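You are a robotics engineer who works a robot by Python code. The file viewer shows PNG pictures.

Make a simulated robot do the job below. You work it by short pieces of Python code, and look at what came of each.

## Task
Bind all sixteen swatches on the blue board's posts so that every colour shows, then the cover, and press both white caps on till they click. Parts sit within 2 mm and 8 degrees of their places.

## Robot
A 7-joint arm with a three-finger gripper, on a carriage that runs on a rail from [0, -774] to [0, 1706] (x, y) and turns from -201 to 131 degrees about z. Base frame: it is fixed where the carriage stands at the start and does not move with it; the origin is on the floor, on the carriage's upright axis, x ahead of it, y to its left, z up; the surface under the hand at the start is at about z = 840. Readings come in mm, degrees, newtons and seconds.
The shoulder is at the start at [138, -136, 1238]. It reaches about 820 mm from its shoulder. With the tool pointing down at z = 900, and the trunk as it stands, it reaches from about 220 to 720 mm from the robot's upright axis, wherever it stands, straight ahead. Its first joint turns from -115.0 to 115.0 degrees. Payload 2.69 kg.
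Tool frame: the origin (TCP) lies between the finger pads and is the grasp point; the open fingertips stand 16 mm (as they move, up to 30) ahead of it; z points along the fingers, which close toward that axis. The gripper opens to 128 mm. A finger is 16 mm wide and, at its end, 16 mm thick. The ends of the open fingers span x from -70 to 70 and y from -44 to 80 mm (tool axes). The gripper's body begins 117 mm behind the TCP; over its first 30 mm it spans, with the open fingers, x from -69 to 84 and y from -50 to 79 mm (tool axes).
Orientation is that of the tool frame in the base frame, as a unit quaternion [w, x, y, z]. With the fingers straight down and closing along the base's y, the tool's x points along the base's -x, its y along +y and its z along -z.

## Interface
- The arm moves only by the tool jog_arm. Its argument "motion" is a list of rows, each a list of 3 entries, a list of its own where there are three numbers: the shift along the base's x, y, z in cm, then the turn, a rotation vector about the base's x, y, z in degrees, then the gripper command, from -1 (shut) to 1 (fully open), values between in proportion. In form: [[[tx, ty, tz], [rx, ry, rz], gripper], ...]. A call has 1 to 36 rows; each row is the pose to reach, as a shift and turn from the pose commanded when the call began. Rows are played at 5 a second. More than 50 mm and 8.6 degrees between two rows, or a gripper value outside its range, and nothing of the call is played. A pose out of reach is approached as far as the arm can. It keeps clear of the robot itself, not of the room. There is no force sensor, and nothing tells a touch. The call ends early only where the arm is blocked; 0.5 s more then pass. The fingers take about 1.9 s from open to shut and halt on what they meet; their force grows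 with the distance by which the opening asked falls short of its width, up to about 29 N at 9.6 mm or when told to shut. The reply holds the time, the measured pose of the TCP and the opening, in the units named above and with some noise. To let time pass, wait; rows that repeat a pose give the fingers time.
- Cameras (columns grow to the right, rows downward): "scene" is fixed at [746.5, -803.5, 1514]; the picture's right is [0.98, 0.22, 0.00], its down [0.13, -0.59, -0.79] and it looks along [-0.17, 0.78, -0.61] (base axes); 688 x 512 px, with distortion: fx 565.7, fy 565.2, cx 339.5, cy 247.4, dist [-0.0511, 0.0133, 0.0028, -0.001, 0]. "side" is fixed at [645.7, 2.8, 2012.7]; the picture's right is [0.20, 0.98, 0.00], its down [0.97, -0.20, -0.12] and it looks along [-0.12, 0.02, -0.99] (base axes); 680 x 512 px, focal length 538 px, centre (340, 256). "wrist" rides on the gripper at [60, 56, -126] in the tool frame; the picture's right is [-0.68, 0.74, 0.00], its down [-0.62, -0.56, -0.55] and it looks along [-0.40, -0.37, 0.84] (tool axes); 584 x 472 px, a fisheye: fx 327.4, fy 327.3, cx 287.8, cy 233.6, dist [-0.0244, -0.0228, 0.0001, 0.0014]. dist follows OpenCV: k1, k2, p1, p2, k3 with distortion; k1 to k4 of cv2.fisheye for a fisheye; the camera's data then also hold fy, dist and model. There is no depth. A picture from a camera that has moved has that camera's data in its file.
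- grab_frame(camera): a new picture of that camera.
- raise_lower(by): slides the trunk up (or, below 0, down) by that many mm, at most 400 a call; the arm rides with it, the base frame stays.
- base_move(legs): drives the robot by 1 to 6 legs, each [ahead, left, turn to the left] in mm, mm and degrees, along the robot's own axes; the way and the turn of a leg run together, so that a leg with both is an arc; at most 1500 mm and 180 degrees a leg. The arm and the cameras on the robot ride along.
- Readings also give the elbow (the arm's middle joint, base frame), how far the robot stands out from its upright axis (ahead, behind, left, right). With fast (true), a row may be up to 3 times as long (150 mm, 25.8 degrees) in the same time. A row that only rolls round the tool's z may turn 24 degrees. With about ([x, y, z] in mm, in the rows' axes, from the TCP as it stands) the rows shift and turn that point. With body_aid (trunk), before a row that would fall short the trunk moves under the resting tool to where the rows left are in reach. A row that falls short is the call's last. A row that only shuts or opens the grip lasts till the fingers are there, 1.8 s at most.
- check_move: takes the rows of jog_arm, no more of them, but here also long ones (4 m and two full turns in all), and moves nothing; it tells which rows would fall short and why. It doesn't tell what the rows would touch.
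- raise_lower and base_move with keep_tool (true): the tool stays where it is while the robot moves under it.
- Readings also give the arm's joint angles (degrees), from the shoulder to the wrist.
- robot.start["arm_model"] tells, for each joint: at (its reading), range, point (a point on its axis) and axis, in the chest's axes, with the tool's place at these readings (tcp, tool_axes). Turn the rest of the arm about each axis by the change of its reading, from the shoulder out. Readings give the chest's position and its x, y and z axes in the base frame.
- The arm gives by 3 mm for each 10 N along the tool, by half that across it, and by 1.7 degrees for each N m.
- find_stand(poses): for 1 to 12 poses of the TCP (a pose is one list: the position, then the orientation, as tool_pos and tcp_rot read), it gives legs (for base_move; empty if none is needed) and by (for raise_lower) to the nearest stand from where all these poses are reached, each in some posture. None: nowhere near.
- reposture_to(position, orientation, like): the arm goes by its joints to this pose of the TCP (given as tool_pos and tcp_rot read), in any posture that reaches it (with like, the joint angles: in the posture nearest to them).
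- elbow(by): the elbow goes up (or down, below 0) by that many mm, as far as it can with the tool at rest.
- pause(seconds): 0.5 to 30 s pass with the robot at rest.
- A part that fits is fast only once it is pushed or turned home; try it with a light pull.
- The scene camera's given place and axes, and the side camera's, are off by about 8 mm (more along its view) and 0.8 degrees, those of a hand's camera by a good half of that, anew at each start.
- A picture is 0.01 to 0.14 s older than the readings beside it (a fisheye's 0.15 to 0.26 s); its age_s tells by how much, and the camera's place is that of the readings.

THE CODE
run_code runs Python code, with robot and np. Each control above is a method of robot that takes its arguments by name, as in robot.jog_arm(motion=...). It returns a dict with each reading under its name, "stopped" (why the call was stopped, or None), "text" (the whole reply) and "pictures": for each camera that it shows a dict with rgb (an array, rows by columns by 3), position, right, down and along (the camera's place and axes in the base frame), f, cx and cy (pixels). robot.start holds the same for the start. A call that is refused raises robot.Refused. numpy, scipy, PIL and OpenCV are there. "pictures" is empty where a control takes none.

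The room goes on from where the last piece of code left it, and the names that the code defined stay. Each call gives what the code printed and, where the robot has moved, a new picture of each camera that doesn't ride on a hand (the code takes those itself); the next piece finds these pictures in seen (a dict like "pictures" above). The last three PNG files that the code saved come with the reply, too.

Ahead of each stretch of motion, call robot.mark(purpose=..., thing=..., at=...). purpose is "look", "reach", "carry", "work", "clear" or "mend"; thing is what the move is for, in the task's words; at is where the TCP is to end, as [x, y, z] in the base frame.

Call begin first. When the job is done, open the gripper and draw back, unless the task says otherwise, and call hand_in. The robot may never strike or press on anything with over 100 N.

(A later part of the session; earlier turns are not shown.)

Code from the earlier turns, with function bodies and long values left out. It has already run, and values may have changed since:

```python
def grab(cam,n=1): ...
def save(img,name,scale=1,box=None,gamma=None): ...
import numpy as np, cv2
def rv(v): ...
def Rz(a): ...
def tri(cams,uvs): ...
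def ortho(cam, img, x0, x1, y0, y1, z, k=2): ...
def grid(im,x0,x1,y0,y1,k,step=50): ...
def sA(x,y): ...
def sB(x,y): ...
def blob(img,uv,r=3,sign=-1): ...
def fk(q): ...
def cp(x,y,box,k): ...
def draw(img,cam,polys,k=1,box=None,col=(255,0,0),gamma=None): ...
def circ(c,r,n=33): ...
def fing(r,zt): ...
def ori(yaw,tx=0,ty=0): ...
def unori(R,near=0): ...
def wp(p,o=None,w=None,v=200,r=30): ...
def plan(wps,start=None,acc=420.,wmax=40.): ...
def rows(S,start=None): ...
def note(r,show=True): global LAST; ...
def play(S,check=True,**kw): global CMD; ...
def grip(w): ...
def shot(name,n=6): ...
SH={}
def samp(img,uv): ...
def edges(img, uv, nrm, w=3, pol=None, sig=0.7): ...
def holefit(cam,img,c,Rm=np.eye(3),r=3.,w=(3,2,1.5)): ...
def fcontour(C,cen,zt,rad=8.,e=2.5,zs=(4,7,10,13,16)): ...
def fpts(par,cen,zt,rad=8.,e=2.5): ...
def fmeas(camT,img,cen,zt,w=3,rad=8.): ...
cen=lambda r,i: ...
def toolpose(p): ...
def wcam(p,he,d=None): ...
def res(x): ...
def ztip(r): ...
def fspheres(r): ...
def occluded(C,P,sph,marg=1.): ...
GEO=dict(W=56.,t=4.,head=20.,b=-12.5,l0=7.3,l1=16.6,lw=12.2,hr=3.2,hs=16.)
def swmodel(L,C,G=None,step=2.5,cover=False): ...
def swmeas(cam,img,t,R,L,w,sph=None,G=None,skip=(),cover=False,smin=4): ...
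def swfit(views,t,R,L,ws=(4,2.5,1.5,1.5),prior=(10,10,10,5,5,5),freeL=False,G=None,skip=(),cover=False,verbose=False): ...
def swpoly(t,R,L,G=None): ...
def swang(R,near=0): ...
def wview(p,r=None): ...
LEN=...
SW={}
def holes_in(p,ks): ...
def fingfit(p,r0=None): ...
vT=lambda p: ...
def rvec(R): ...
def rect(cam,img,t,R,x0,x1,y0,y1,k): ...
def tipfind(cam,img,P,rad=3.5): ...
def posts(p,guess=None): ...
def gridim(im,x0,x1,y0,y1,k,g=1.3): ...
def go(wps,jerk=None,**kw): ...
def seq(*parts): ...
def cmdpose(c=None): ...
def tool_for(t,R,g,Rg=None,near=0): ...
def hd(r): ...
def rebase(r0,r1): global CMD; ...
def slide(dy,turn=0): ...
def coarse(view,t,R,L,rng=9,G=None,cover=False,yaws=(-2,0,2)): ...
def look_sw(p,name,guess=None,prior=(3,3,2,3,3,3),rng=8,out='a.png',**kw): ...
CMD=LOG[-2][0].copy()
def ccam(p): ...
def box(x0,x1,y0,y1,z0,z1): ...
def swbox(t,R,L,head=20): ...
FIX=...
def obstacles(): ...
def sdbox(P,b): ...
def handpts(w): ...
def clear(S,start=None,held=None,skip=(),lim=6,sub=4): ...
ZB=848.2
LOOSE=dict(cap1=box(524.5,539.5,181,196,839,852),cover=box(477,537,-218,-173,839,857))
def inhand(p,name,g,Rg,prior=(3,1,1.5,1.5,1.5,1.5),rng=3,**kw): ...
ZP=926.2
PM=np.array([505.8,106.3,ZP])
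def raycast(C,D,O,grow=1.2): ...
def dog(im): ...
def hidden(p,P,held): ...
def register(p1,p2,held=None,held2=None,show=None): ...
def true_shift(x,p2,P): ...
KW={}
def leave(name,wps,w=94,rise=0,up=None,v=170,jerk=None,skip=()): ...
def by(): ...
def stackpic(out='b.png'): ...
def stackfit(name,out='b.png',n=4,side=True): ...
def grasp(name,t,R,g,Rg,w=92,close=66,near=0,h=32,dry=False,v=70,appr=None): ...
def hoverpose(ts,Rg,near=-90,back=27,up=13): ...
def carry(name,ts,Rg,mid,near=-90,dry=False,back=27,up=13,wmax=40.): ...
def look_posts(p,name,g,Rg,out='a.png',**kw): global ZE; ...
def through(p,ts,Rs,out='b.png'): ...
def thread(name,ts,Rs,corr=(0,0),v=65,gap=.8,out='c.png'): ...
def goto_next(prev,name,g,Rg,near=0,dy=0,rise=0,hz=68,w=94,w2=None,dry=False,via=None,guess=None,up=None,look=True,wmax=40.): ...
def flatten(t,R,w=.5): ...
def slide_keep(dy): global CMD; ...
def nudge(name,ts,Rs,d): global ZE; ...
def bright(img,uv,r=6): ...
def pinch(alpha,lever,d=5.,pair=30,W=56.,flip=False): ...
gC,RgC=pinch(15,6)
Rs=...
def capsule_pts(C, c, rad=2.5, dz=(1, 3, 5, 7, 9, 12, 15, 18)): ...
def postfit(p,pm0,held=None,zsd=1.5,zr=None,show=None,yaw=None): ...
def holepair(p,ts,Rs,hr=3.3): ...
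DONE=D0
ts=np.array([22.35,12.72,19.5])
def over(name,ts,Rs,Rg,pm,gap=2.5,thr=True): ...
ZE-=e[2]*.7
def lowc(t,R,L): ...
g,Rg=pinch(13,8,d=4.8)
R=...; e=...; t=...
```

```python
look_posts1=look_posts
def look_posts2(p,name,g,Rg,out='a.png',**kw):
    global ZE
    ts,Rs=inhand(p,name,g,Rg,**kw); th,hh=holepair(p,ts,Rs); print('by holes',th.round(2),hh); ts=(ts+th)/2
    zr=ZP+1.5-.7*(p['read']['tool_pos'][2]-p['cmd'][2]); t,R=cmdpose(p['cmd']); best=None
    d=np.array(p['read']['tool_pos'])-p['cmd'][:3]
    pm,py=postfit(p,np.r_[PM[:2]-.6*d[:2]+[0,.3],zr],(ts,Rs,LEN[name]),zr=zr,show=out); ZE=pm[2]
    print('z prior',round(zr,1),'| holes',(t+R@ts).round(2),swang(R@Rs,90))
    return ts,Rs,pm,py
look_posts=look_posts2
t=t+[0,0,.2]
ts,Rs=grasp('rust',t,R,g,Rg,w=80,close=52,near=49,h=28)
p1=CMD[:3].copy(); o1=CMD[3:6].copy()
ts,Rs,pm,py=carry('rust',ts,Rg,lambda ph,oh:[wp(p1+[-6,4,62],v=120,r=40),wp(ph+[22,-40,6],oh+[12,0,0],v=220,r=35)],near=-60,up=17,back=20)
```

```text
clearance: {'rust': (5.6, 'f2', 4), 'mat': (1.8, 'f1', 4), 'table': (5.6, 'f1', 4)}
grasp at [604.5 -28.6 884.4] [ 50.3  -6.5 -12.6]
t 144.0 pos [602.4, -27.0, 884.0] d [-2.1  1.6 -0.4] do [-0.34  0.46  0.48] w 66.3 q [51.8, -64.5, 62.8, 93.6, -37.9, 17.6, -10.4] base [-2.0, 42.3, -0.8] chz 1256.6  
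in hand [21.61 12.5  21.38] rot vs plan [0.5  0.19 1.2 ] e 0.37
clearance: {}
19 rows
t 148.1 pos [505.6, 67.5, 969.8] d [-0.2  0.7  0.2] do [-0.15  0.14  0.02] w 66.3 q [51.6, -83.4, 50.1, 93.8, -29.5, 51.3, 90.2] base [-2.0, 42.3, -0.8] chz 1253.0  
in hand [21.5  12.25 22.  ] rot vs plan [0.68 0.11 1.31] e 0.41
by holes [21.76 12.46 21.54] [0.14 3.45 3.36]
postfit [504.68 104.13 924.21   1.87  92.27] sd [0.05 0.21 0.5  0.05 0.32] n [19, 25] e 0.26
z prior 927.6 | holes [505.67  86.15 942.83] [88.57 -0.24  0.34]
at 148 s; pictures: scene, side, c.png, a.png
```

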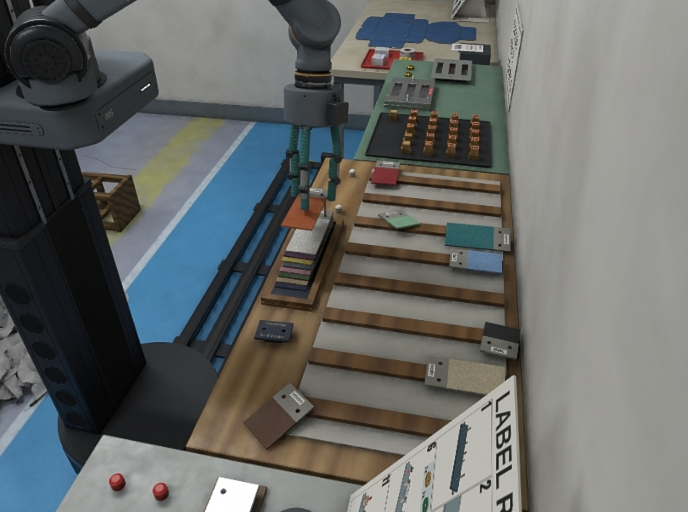

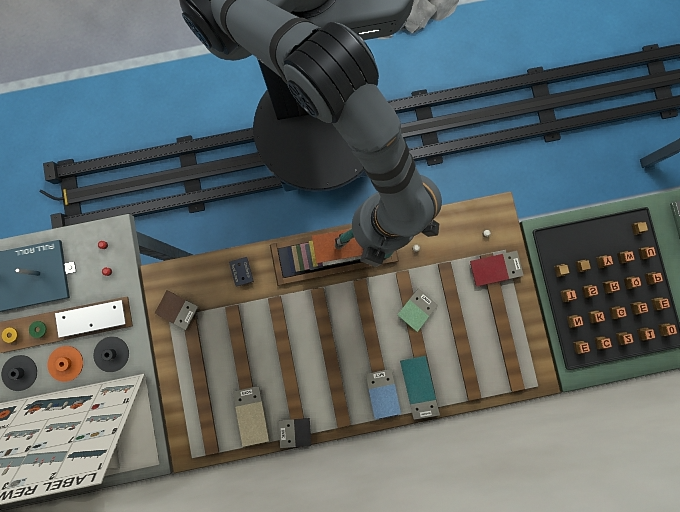

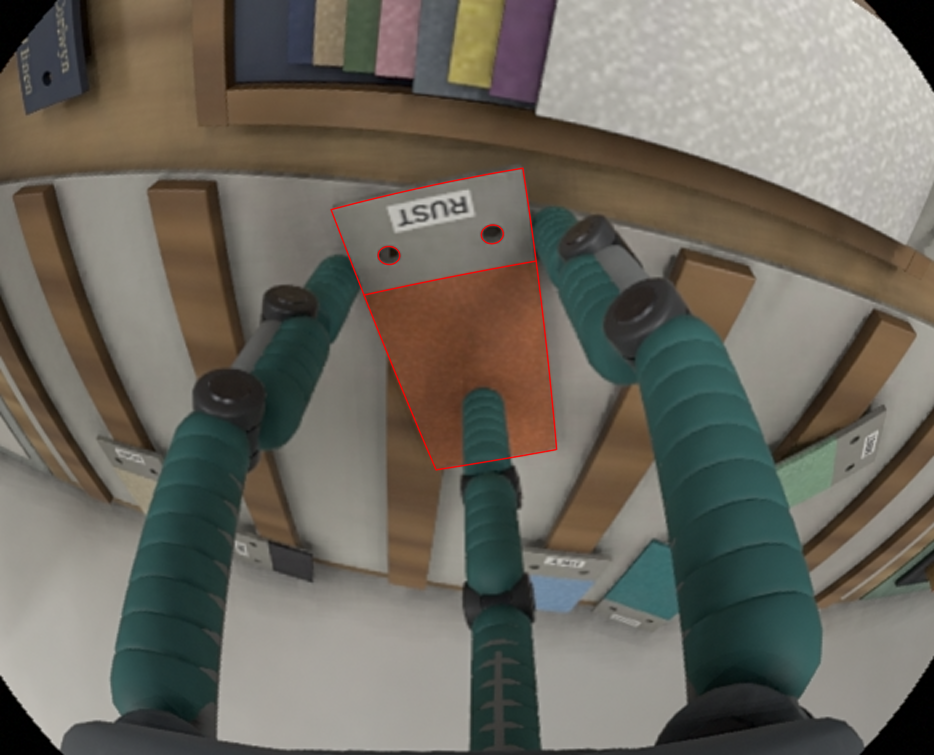

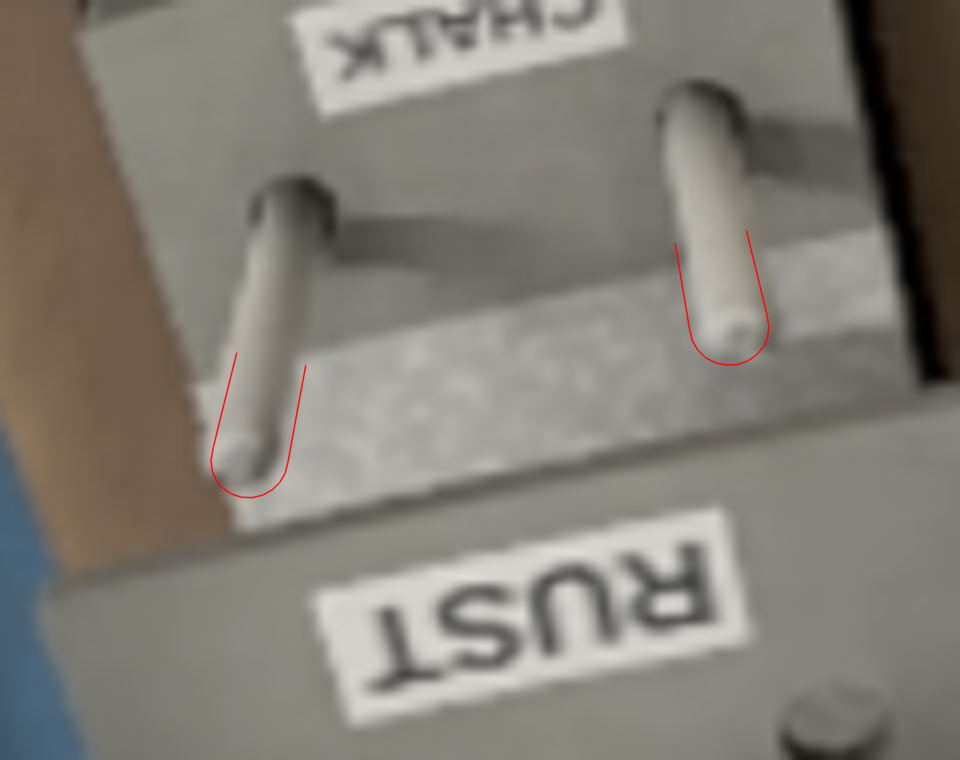

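```python
W=SH['rust_p']; c=ccam(W); m=c.proj(pm).astype(int); bx=(max(m[0]-60,0),max(m[1]-50,0))
pmC=np.array([506.11,107.52,929.11])
def transfer(ref,pmref,p,held,held2):
    O=FIX.copy(); FIX['postA']=box(470,545,-100,135,840,932)
    src_=obstacles
    x,n=register2(ref,p,held,held2); FIX.update(O); e=true_shift(x,p,pmref); print('ref shift',x.round(2),n); return pmref-e,x
r_=open('reg.py').read(); r2=r_[r_.index('def register'):r_.index('def true_shift')].replace('def register(','def register2(').replace("~np.isin(who,['postA','postB','wall','sign','bench'])","~np.isin(who,['postA','postB','wall','sign','bench','stack'])").replace("for s in (1.5,0):","for s in (3,1.5,0):").replace("(.01 if s else .02)","({3:.004,1.5:.01,0:.02}[s])")
exec(r2)
pmT,x=transfer(SH['chalk_p'],pmC,W,(np.array([22.35,12.72,19.5]),RgC,145),(ts,Rs,135)); print('transferred',pmT.round(2))
for z in (pmT[2]-2.5,):
    a,b=[c.onz(cp(*u,bx,8),z) for u in [(240,447),(738,325)]]; print(a.round(2),b.round(2),np.linalg.norm(a-b),((a+b)/2).round(2))
def drawposts(p,pm,yaw,out='a.png'):
    c=ccam(p); pol=[]; H=ZP-ZB-4*len(DONE)-2.5+1; dz=np.linspace(1,H,8)
    for s in (1,-1):
        cc=pm-[0,0,2.5]+s*16*Rz(yaw)[:,1]; P,N,T=capsule_pts(c.pos,cc,2.5,dz); n=len(dz); pol+=[cc+np.vstack([P[11:11+n][::-1],P[:11],P[11+n:]]),circ(cc-[0,0,H],2.5)]
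    m=c.proj(pm).astype(int); save(draw(p['avg'],c,pol,8,(max(m[0]-60,0),max(m[1]-50,0),m[0]+60,m[1]+45),gamma=.8),out)
drawposts(W,pmT,90.3)
```

```text
ref shift [-0.    1.68  0.21 -0.27 -0.21  0.01] 11395
transferred [505.55 106.54 928.68]
[489.37 106.34 926.18] [521.29 106.53 926.18] 31.911967430438104 [505.33 106.44 926.18]
at 148 s; pictures: a.png
```

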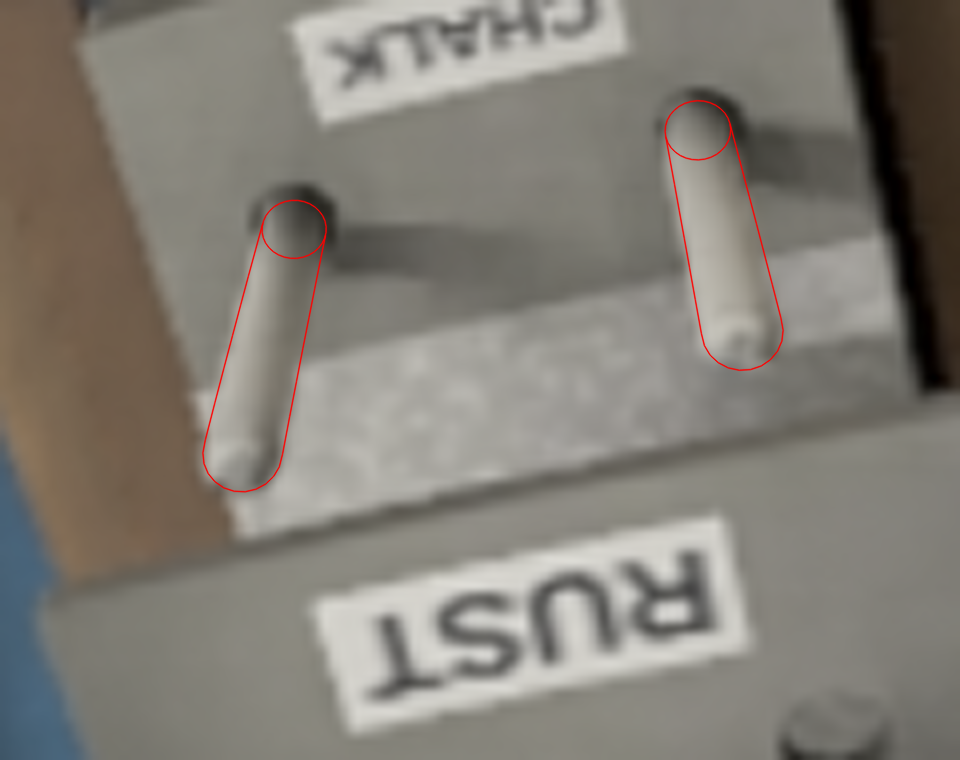

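```python
pm=np.array([505.45,106.5,928.6]); ZE=pm[2]; Rg=Rz(1.3)@Rg
e=over('rust',ts,Rs,Rg,pm,thr=False)
```

```text
step [ 0.3 20.4 -7.7]
t 149.4 pos [507.0, 85.6, 960.9] d [ 0.9 -1.5 -1. ] do [-0.52  0.03 -0.29] w 66.3 q [49.3, -83.5, 51.8, 92.3, -29.3, 51.4, 91.3] base [-2.0, 42.3, -0.8] chz 1253.0  
hand off by [ 0.73 -0.72 -0.31] turn [-0.12 -0.11 -0.42] 12621
at 149 s; pictures: scene, side, b.png
```

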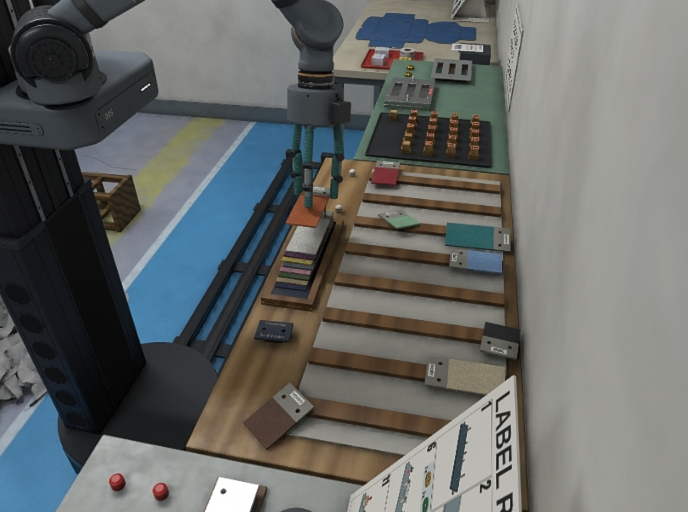

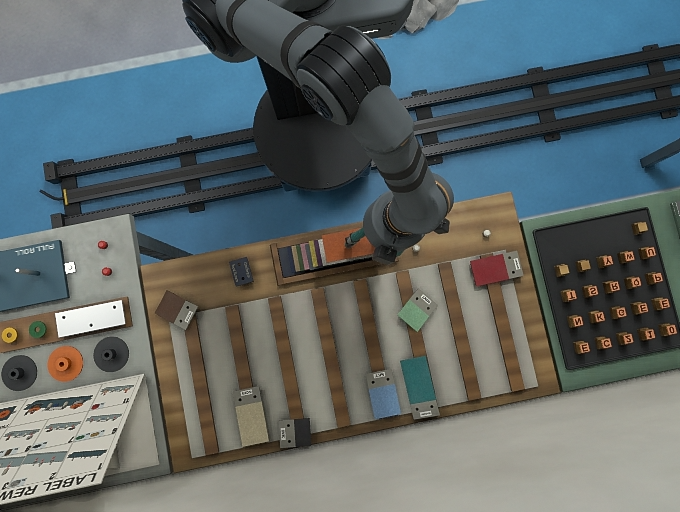

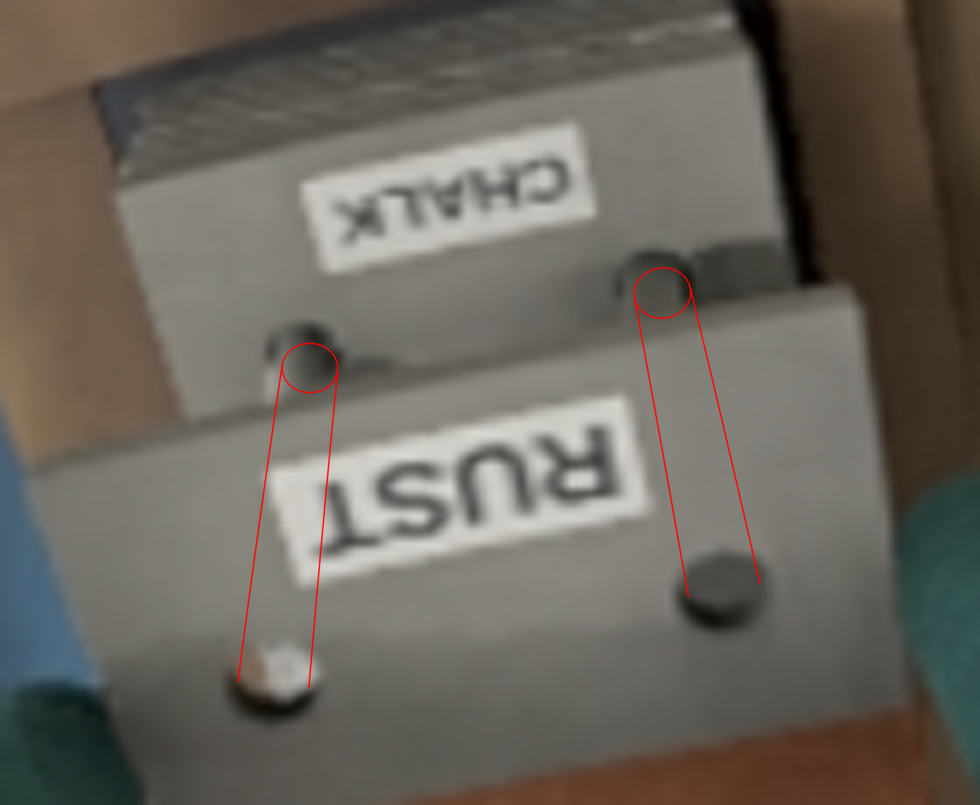

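```python
ZE-=e[2]*.7
sl=thread('rust',ts,Rs,(-.7,.7),v=55)
SW['lagoon']=(np.array([866.5,132.,857.2]),rv([18.4,0,0])@Rz(1.8))
SW['mint']=(np.array([652.6,175.6,854.5]),rv([-12,0,0])@Rz(129))
oL=np.array([-90.,0,-16]); RL=ori(*oL); r_=48.
tips=np.array([np.r_[cen(r_,i),ztip(r_)] for i in range(3)])@RL.T; print(tips.round(1))
lowpt=tips[2]+8*RL@[0,-1,0]; print(lowpt)
pP=np.array([772,140.5,857.3])-lowpt; print(pP, 'wrist',pP-280*RL[:,2])
print((pP+tips).round(1))
gL,RgL=pinch(22,11,d=5,pair=-90,flip=True); pt,oo=tool_for(np.array([824.5,147,857.3]),Rz(1.8),gL,RgL,-90); print(pt,oo,pt-280*ori(*oo)[:,2])
clear(np.array([np.r_[pP+[0,0,8],oL,80]]),np.r_[pP+[0,0,40],oL,80],lim=15)
clear(np.array([np.r_[pP+[-42,15,0],oL,80]]),np.r_[pP,oL,80],lim=15,skip=('lagoon',))
clear(np.array([np.r_[pt,oo,80]]),np.r_[pt+[-5,0,20],oo,80],lim=15,skip=('lagoon',))
print(robot.check_move(motion=rows([np.r_[CMD[:3]+[0,0,70],CMD[3:6],80],np.r_[pP+[0,0,60],oL,80],np.r_[pP,oL,80],np.r_[pP+[-42,15,0],oL,80],np.r_[pt+[-5,0,20],oo,80],np.r_[pt,oo,80]]))['text'])
```

```text
t 151.0 pos [506.3, 86.9, 916.6] d [ 0.9 -0.9 -0.6] do [-0.52  0.03 -0.29] w 66.3 q [49.6, -83.8, 58.8, 90.6, -29.3, 45.3, 95.4] base [-2.0, 42.3, -0.8] chz 1253.0  
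in hand [21.26 12.41 21.73] rot vs plan [ 1.3  -0.16 -0.5 ] e 0.3
slip [-0.4  0.1 -0. ]
[[ 53.8   0.  -13.3]
 [-15.4  41.6 -33.2]
 [-15.4 -41.6 -33.2]]
[-23.14006587 -41.56921938 -35.39556898]
[795.14006587 182.06921938 892.69556898] wrist [ 717.96160624  182.06921938 1161.84884385]
[[848.9 182.1 879.4]
 [779.7 223.6 859.5]
 [779.7 140.5 859.5]]
[823.55697573 146.97036427 885.35920349] [-88.2          0.6910367  -21.98914433] [ 718.71888638  143.67569458 1144.97068277]
clearance: {'lagoon': (4.5, 'f3', 0), 'rail5': (12.5, 'f3', 0), 'rail6': (12.7, 'f2', 0)}
clearance: {'mat': (14.3, 'f2', 0), 'rail5': (4.5, 'f3', 0), 'rail6': (4.5, 'f2', 0)}
clearance: {'mat': (4.8, 'f2', 0), 'table': (9.3, 'f2', 0), 'wall': (13.8, 'f1', 0)}
every row is in reach
at 151 s; pictures: scene, side, c.png
```

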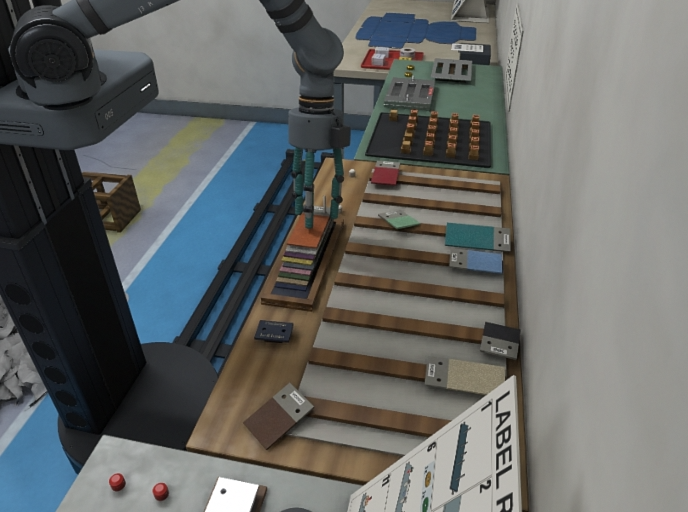

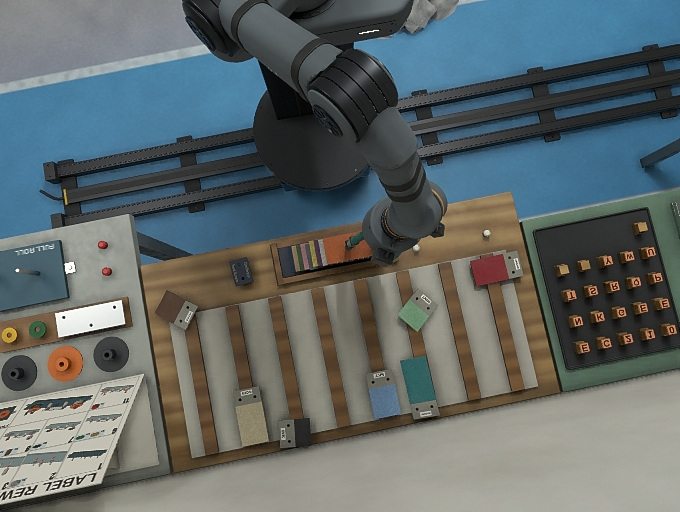

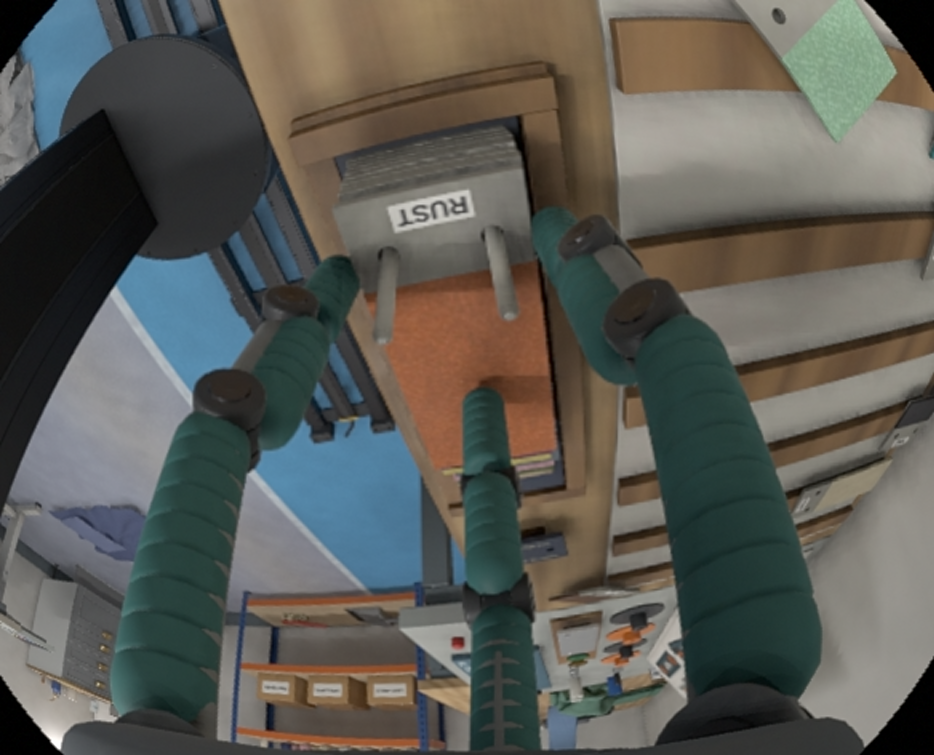

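```python
oL=np.array([-90.,0,-22]); RL=ori(*oL)
lowpt=RL@(np.r_[cen(48,2),ztip(48)]+[0,-8,0]); pP=np.array([774,140.5,857.3])-lowpt; print(pP)
p0=CMD[:3].copy(); DONE.append('rust'); SW.pop('rust',None)
S=seq(80,([wp([p0[0],p0[1],980],v=170,r=22),wp([700,170,960],oL*[1,1,.85],v=230,r=70),wp(pP+[-8,0,36],oL,v=200)],dict(jerk=700))); clear(S[1:],S[0])
robot.mark(purpose='clear',thing='rust swatch',at=list(p0)); play(S[:1],check=False)
robot.mark(purpose='reach',thing='lagoon swatch',at=list(pP)); play(S[1:])
W=shot('lagoon_h',4); t,R,e=look_sw(W,'lagoon'); print(lowc(t,R,125))
stackfit('rust',side=False)
```

```text
[793.31345773 182.06921938 894.92046388]
clearance: {'stack': (6.0, 'f1', 0)}
t 151.8 pos [506.2, 86.9, 916.7] d [ 0.8 -0.9 -0.5] do [-0.52  0.03 -0.29] w 80.6 q [49.6, -83.8, 58.8, 90.6, -29.3, 45.3, 95.4] base [-2.0, 42.3, -0.8] chz 1253.0  
t 154.9 pos [784.5, 181.3, 929.4] d [-0.8 -0.8 -1.5] do [-0.33 -0.15 -0.25] w 80.6 q [18.5, -41.5, 78.4, 42.1, -25.3, 46.1, 109.3] base [-2.0, 42.3, -0.8] chz 1253.0  
lagoon seen [868.72 132.61 857.87] [ 1.88 17.17 -0.15] moved [2.2 0.6 0.7] e 0.12
[[887.8, 161.1, 862.5], [889.6, 107.7, 846.0], [762.9, 157.3, 861.0], [764.7, 103.8, 844.5]]
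rust on stack [506.  106.4 884.5] [89.27 -0.02 -0.06] expected z 884.2 e 0.2
at 155 s; pictures: scene, side, a.png, b.png
```

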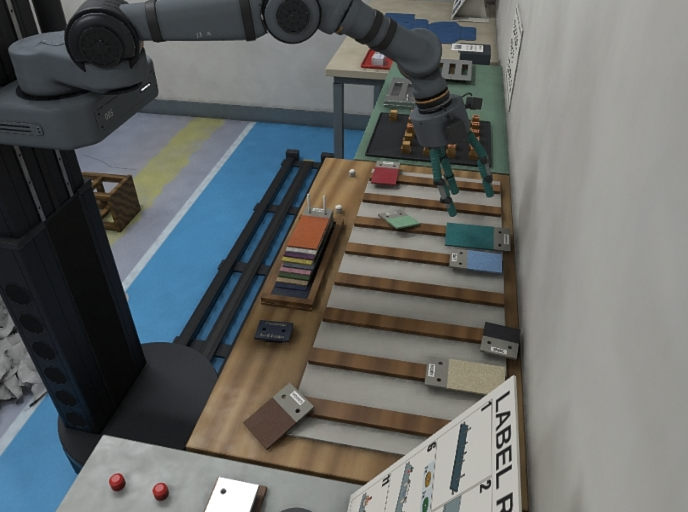

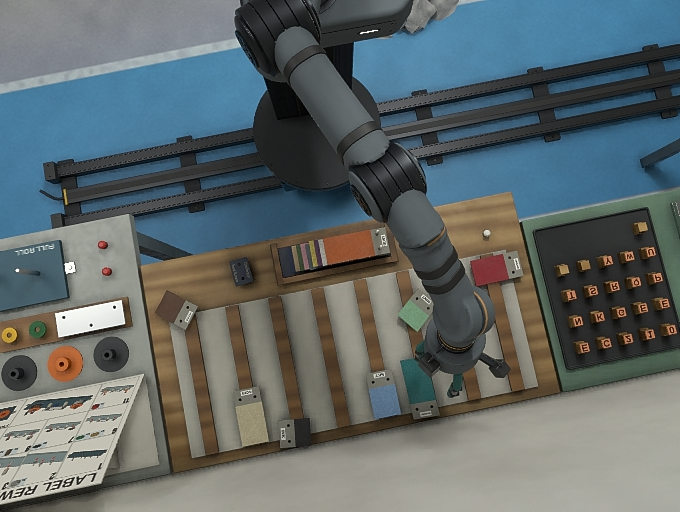

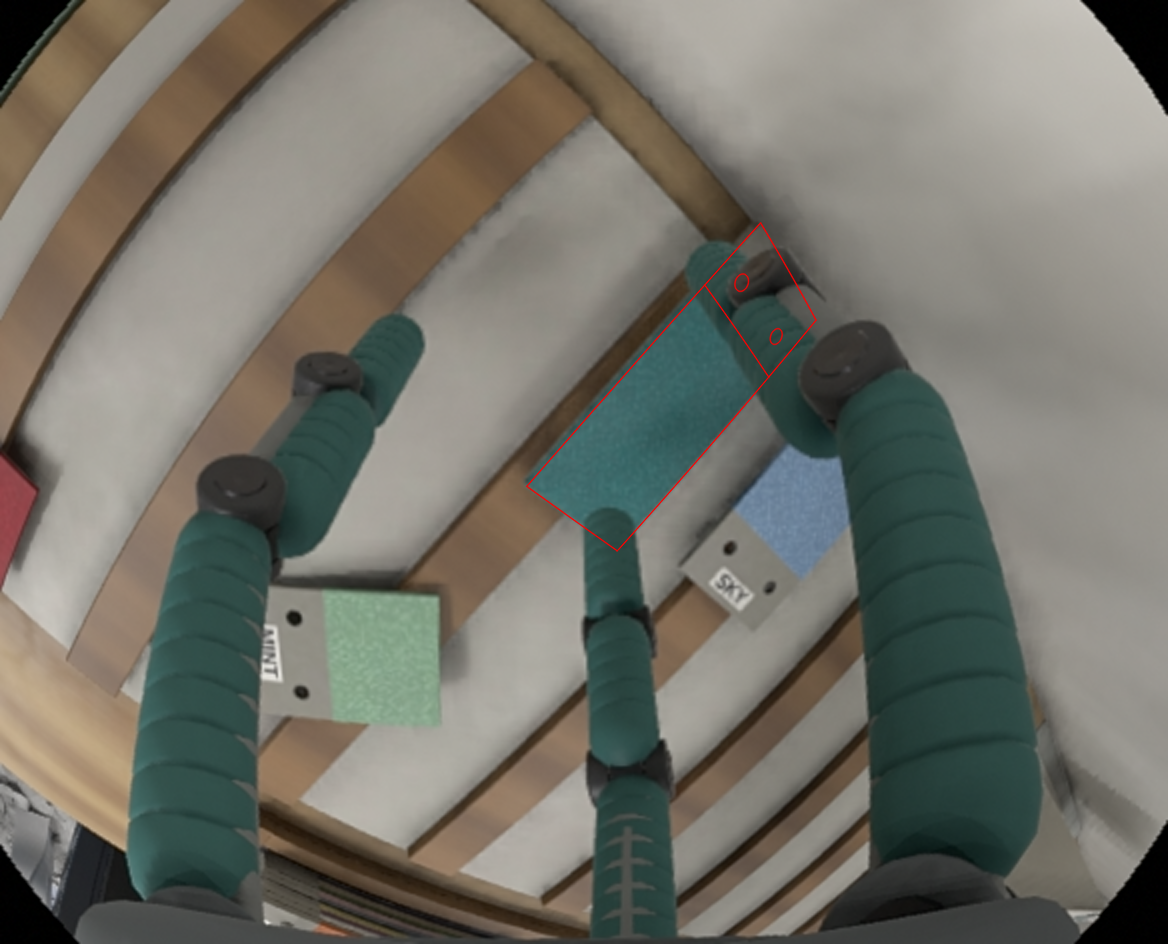

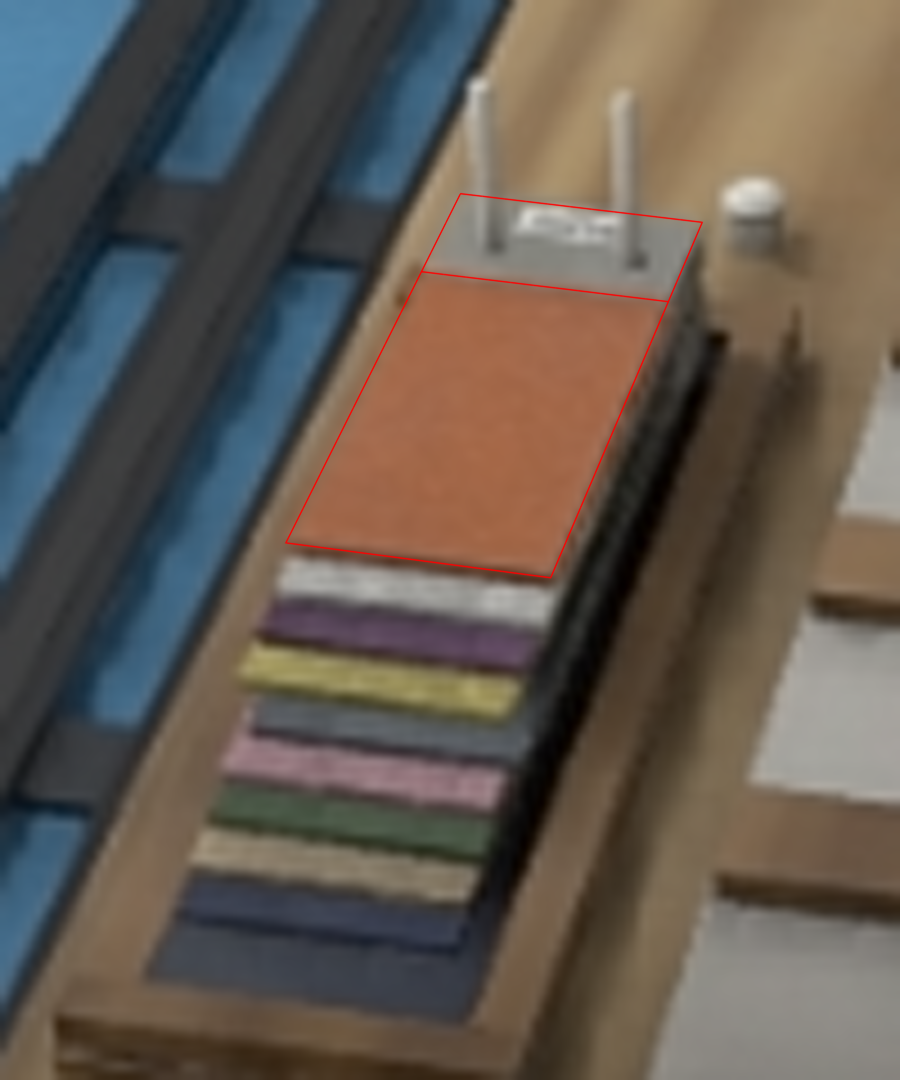

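```python
import inspect
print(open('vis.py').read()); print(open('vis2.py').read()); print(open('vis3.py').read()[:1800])
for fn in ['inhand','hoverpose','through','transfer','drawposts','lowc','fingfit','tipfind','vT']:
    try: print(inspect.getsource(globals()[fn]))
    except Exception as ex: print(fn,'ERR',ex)
print(LEN); print(KW); print(GEO); print(LOOSE.keys())
S_=grab('side',2); C_=grab('scene',2); W_=grab('wrist',3)
save(S_['avg'],'a.png',2); save(C_['avg'],'b.png',2); save(W_['avg'],'c.png',2,gamma=.8)
```

```text
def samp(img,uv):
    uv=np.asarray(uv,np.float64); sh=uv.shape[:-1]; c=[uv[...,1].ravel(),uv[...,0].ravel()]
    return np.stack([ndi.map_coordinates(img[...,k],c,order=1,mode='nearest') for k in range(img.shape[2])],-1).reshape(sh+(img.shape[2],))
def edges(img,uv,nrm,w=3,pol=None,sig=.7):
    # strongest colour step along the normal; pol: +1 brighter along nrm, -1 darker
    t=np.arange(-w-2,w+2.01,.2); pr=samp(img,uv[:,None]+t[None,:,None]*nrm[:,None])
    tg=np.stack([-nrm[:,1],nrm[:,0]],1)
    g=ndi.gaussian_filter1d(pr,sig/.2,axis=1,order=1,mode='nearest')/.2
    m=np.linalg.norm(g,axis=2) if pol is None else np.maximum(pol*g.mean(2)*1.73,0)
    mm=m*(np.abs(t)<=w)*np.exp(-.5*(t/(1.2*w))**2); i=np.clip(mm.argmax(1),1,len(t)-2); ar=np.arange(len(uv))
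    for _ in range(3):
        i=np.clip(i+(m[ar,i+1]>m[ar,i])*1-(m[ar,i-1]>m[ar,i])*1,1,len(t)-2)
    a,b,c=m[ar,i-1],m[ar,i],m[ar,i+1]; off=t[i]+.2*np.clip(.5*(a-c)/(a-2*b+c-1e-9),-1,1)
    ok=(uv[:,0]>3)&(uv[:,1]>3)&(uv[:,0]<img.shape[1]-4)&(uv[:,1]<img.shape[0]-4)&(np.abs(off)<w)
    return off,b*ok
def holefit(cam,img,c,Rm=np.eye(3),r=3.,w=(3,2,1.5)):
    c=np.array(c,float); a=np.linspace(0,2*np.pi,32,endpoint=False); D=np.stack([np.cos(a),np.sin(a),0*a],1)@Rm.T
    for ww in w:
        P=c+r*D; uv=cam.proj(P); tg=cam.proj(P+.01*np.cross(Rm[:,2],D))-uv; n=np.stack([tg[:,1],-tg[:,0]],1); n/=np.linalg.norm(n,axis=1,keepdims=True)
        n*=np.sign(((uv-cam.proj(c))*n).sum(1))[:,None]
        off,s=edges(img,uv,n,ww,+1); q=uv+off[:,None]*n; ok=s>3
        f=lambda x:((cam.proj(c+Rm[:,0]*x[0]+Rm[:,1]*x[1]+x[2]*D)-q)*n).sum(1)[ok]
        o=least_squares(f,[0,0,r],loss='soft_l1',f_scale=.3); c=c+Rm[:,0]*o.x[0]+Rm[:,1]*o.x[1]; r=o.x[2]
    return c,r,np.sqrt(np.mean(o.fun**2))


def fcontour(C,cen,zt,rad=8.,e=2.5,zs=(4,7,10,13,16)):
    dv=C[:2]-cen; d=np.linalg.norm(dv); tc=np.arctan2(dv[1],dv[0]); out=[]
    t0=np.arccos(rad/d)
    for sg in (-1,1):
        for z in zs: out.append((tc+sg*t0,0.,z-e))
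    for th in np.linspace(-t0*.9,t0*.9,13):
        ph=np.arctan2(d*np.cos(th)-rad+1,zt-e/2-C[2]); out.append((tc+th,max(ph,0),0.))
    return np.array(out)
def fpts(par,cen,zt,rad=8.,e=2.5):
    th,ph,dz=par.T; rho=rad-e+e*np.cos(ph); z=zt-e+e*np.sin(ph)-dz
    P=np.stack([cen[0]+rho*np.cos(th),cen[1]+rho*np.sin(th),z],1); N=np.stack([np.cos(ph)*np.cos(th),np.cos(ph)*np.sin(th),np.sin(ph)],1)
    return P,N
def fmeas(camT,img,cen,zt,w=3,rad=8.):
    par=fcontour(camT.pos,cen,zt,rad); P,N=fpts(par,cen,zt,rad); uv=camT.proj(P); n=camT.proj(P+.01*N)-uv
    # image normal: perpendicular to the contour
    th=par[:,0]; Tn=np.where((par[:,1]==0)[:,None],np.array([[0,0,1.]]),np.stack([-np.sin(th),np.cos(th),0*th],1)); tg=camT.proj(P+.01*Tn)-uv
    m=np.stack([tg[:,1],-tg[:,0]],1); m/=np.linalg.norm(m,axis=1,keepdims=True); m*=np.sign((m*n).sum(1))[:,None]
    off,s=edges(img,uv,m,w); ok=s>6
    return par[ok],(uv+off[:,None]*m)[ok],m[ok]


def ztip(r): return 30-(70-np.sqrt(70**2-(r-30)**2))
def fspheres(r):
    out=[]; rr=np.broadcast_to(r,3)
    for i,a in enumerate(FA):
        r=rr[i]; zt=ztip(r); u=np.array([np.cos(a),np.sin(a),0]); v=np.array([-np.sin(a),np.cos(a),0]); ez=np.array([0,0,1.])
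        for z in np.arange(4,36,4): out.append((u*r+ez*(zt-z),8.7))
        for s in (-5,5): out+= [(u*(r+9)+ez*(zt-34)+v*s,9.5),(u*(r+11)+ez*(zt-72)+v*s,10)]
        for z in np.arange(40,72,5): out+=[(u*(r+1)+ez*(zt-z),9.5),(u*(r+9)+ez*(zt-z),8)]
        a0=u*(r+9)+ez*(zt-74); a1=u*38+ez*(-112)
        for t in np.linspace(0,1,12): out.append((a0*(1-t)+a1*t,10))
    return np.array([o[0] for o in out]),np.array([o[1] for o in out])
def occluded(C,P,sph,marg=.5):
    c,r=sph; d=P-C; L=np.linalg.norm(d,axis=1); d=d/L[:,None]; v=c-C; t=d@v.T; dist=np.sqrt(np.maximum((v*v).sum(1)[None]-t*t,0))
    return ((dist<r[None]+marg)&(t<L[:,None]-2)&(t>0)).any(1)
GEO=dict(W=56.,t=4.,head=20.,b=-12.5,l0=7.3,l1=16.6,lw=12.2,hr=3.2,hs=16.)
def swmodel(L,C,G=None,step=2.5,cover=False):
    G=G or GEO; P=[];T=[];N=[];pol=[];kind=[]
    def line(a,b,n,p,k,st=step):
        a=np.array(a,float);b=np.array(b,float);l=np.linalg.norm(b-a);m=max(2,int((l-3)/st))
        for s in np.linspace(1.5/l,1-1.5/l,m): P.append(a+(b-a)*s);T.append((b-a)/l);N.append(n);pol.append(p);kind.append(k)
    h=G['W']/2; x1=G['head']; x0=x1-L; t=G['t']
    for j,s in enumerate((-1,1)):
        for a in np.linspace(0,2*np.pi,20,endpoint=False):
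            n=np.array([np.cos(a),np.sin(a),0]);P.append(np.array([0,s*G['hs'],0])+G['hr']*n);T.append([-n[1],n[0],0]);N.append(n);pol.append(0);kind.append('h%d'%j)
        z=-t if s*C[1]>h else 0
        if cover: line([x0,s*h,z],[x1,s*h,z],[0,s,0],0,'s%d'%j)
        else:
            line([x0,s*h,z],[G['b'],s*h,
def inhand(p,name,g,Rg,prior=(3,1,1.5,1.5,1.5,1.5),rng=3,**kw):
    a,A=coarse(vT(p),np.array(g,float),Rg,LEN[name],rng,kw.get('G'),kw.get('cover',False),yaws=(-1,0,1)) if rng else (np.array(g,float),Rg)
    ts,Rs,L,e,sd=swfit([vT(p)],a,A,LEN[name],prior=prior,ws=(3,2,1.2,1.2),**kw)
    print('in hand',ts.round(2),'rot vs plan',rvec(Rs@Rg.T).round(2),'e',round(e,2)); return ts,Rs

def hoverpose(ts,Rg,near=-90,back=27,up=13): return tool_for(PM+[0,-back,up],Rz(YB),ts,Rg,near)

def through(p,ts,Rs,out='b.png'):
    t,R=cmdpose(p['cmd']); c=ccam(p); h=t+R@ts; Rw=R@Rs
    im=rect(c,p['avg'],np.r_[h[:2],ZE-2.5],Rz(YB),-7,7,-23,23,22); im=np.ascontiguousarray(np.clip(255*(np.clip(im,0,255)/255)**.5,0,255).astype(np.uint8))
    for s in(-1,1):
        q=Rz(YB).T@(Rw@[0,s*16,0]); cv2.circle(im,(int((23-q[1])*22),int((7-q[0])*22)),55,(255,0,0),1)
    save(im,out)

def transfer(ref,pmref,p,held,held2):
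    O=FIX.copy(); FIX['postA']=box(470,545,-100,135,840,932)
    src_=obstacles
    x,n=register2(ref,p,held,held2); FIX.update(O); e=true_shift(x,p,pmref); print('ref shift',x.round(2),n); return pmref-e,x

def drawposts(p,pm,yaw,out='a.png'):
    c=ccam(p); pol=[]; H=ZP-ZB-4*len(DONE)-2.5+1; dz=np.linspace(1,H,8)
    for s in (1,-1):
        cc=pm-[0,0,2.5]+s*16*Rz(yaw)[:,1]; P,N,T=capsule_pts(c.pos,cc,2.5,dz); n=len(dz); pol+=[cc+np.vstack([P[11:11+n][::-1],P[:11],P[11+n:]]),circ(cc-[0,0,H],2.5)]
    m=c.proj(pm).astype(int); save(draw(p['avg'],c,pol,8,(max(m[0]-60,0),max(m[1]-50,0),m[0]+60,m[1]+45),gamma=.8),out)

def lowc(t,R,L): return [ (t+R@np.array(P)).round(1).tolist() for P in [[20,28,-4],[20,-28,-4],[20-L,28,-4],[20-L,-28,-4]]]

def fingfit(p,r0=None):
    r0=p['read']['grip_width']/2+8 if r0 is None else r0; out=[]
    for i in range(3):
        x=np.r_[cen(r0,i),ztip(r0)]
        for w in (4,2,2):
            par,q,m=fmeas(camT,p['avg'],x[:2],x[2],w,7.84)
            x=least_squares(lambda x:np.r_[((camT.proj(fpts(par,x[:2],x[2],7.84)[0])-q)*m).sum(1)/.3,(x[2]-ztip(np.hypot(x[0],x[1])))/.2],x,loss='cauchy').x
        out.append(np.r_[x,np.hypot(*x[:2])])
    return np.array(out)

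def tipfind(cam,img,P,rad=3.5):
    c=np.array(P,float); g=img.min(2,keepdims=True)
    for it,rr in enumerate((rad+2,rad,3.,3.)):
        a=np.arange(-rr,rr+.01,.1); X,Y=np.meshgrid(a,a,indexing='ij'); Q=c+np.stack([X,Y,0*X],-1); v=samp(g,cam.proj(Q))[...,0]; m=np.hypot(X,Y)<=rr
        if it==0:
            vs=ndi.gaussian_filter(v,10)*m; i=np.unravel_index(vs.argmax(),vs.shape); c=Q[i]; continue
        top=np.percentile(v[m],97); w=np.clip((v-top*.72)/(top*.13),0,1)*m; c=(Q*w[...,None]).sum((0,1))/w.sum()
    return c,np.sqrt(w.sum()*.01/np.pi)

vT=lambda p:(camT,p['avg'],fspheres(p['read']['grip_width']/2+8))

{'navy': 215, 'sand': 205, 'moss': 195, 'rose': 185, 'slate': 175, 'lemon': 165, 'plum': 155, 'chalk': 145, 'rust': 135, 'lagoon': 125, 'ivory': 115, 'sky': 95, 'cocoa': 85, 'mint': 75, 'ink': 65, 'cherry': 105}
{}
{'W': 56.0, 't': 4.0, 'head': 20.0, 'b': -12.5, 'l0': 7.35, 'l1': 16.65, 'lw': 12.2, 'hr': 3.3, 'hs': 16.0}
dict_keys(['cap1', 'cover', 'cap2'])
at 155 s; pictures: a.png, b.png, c.png
```

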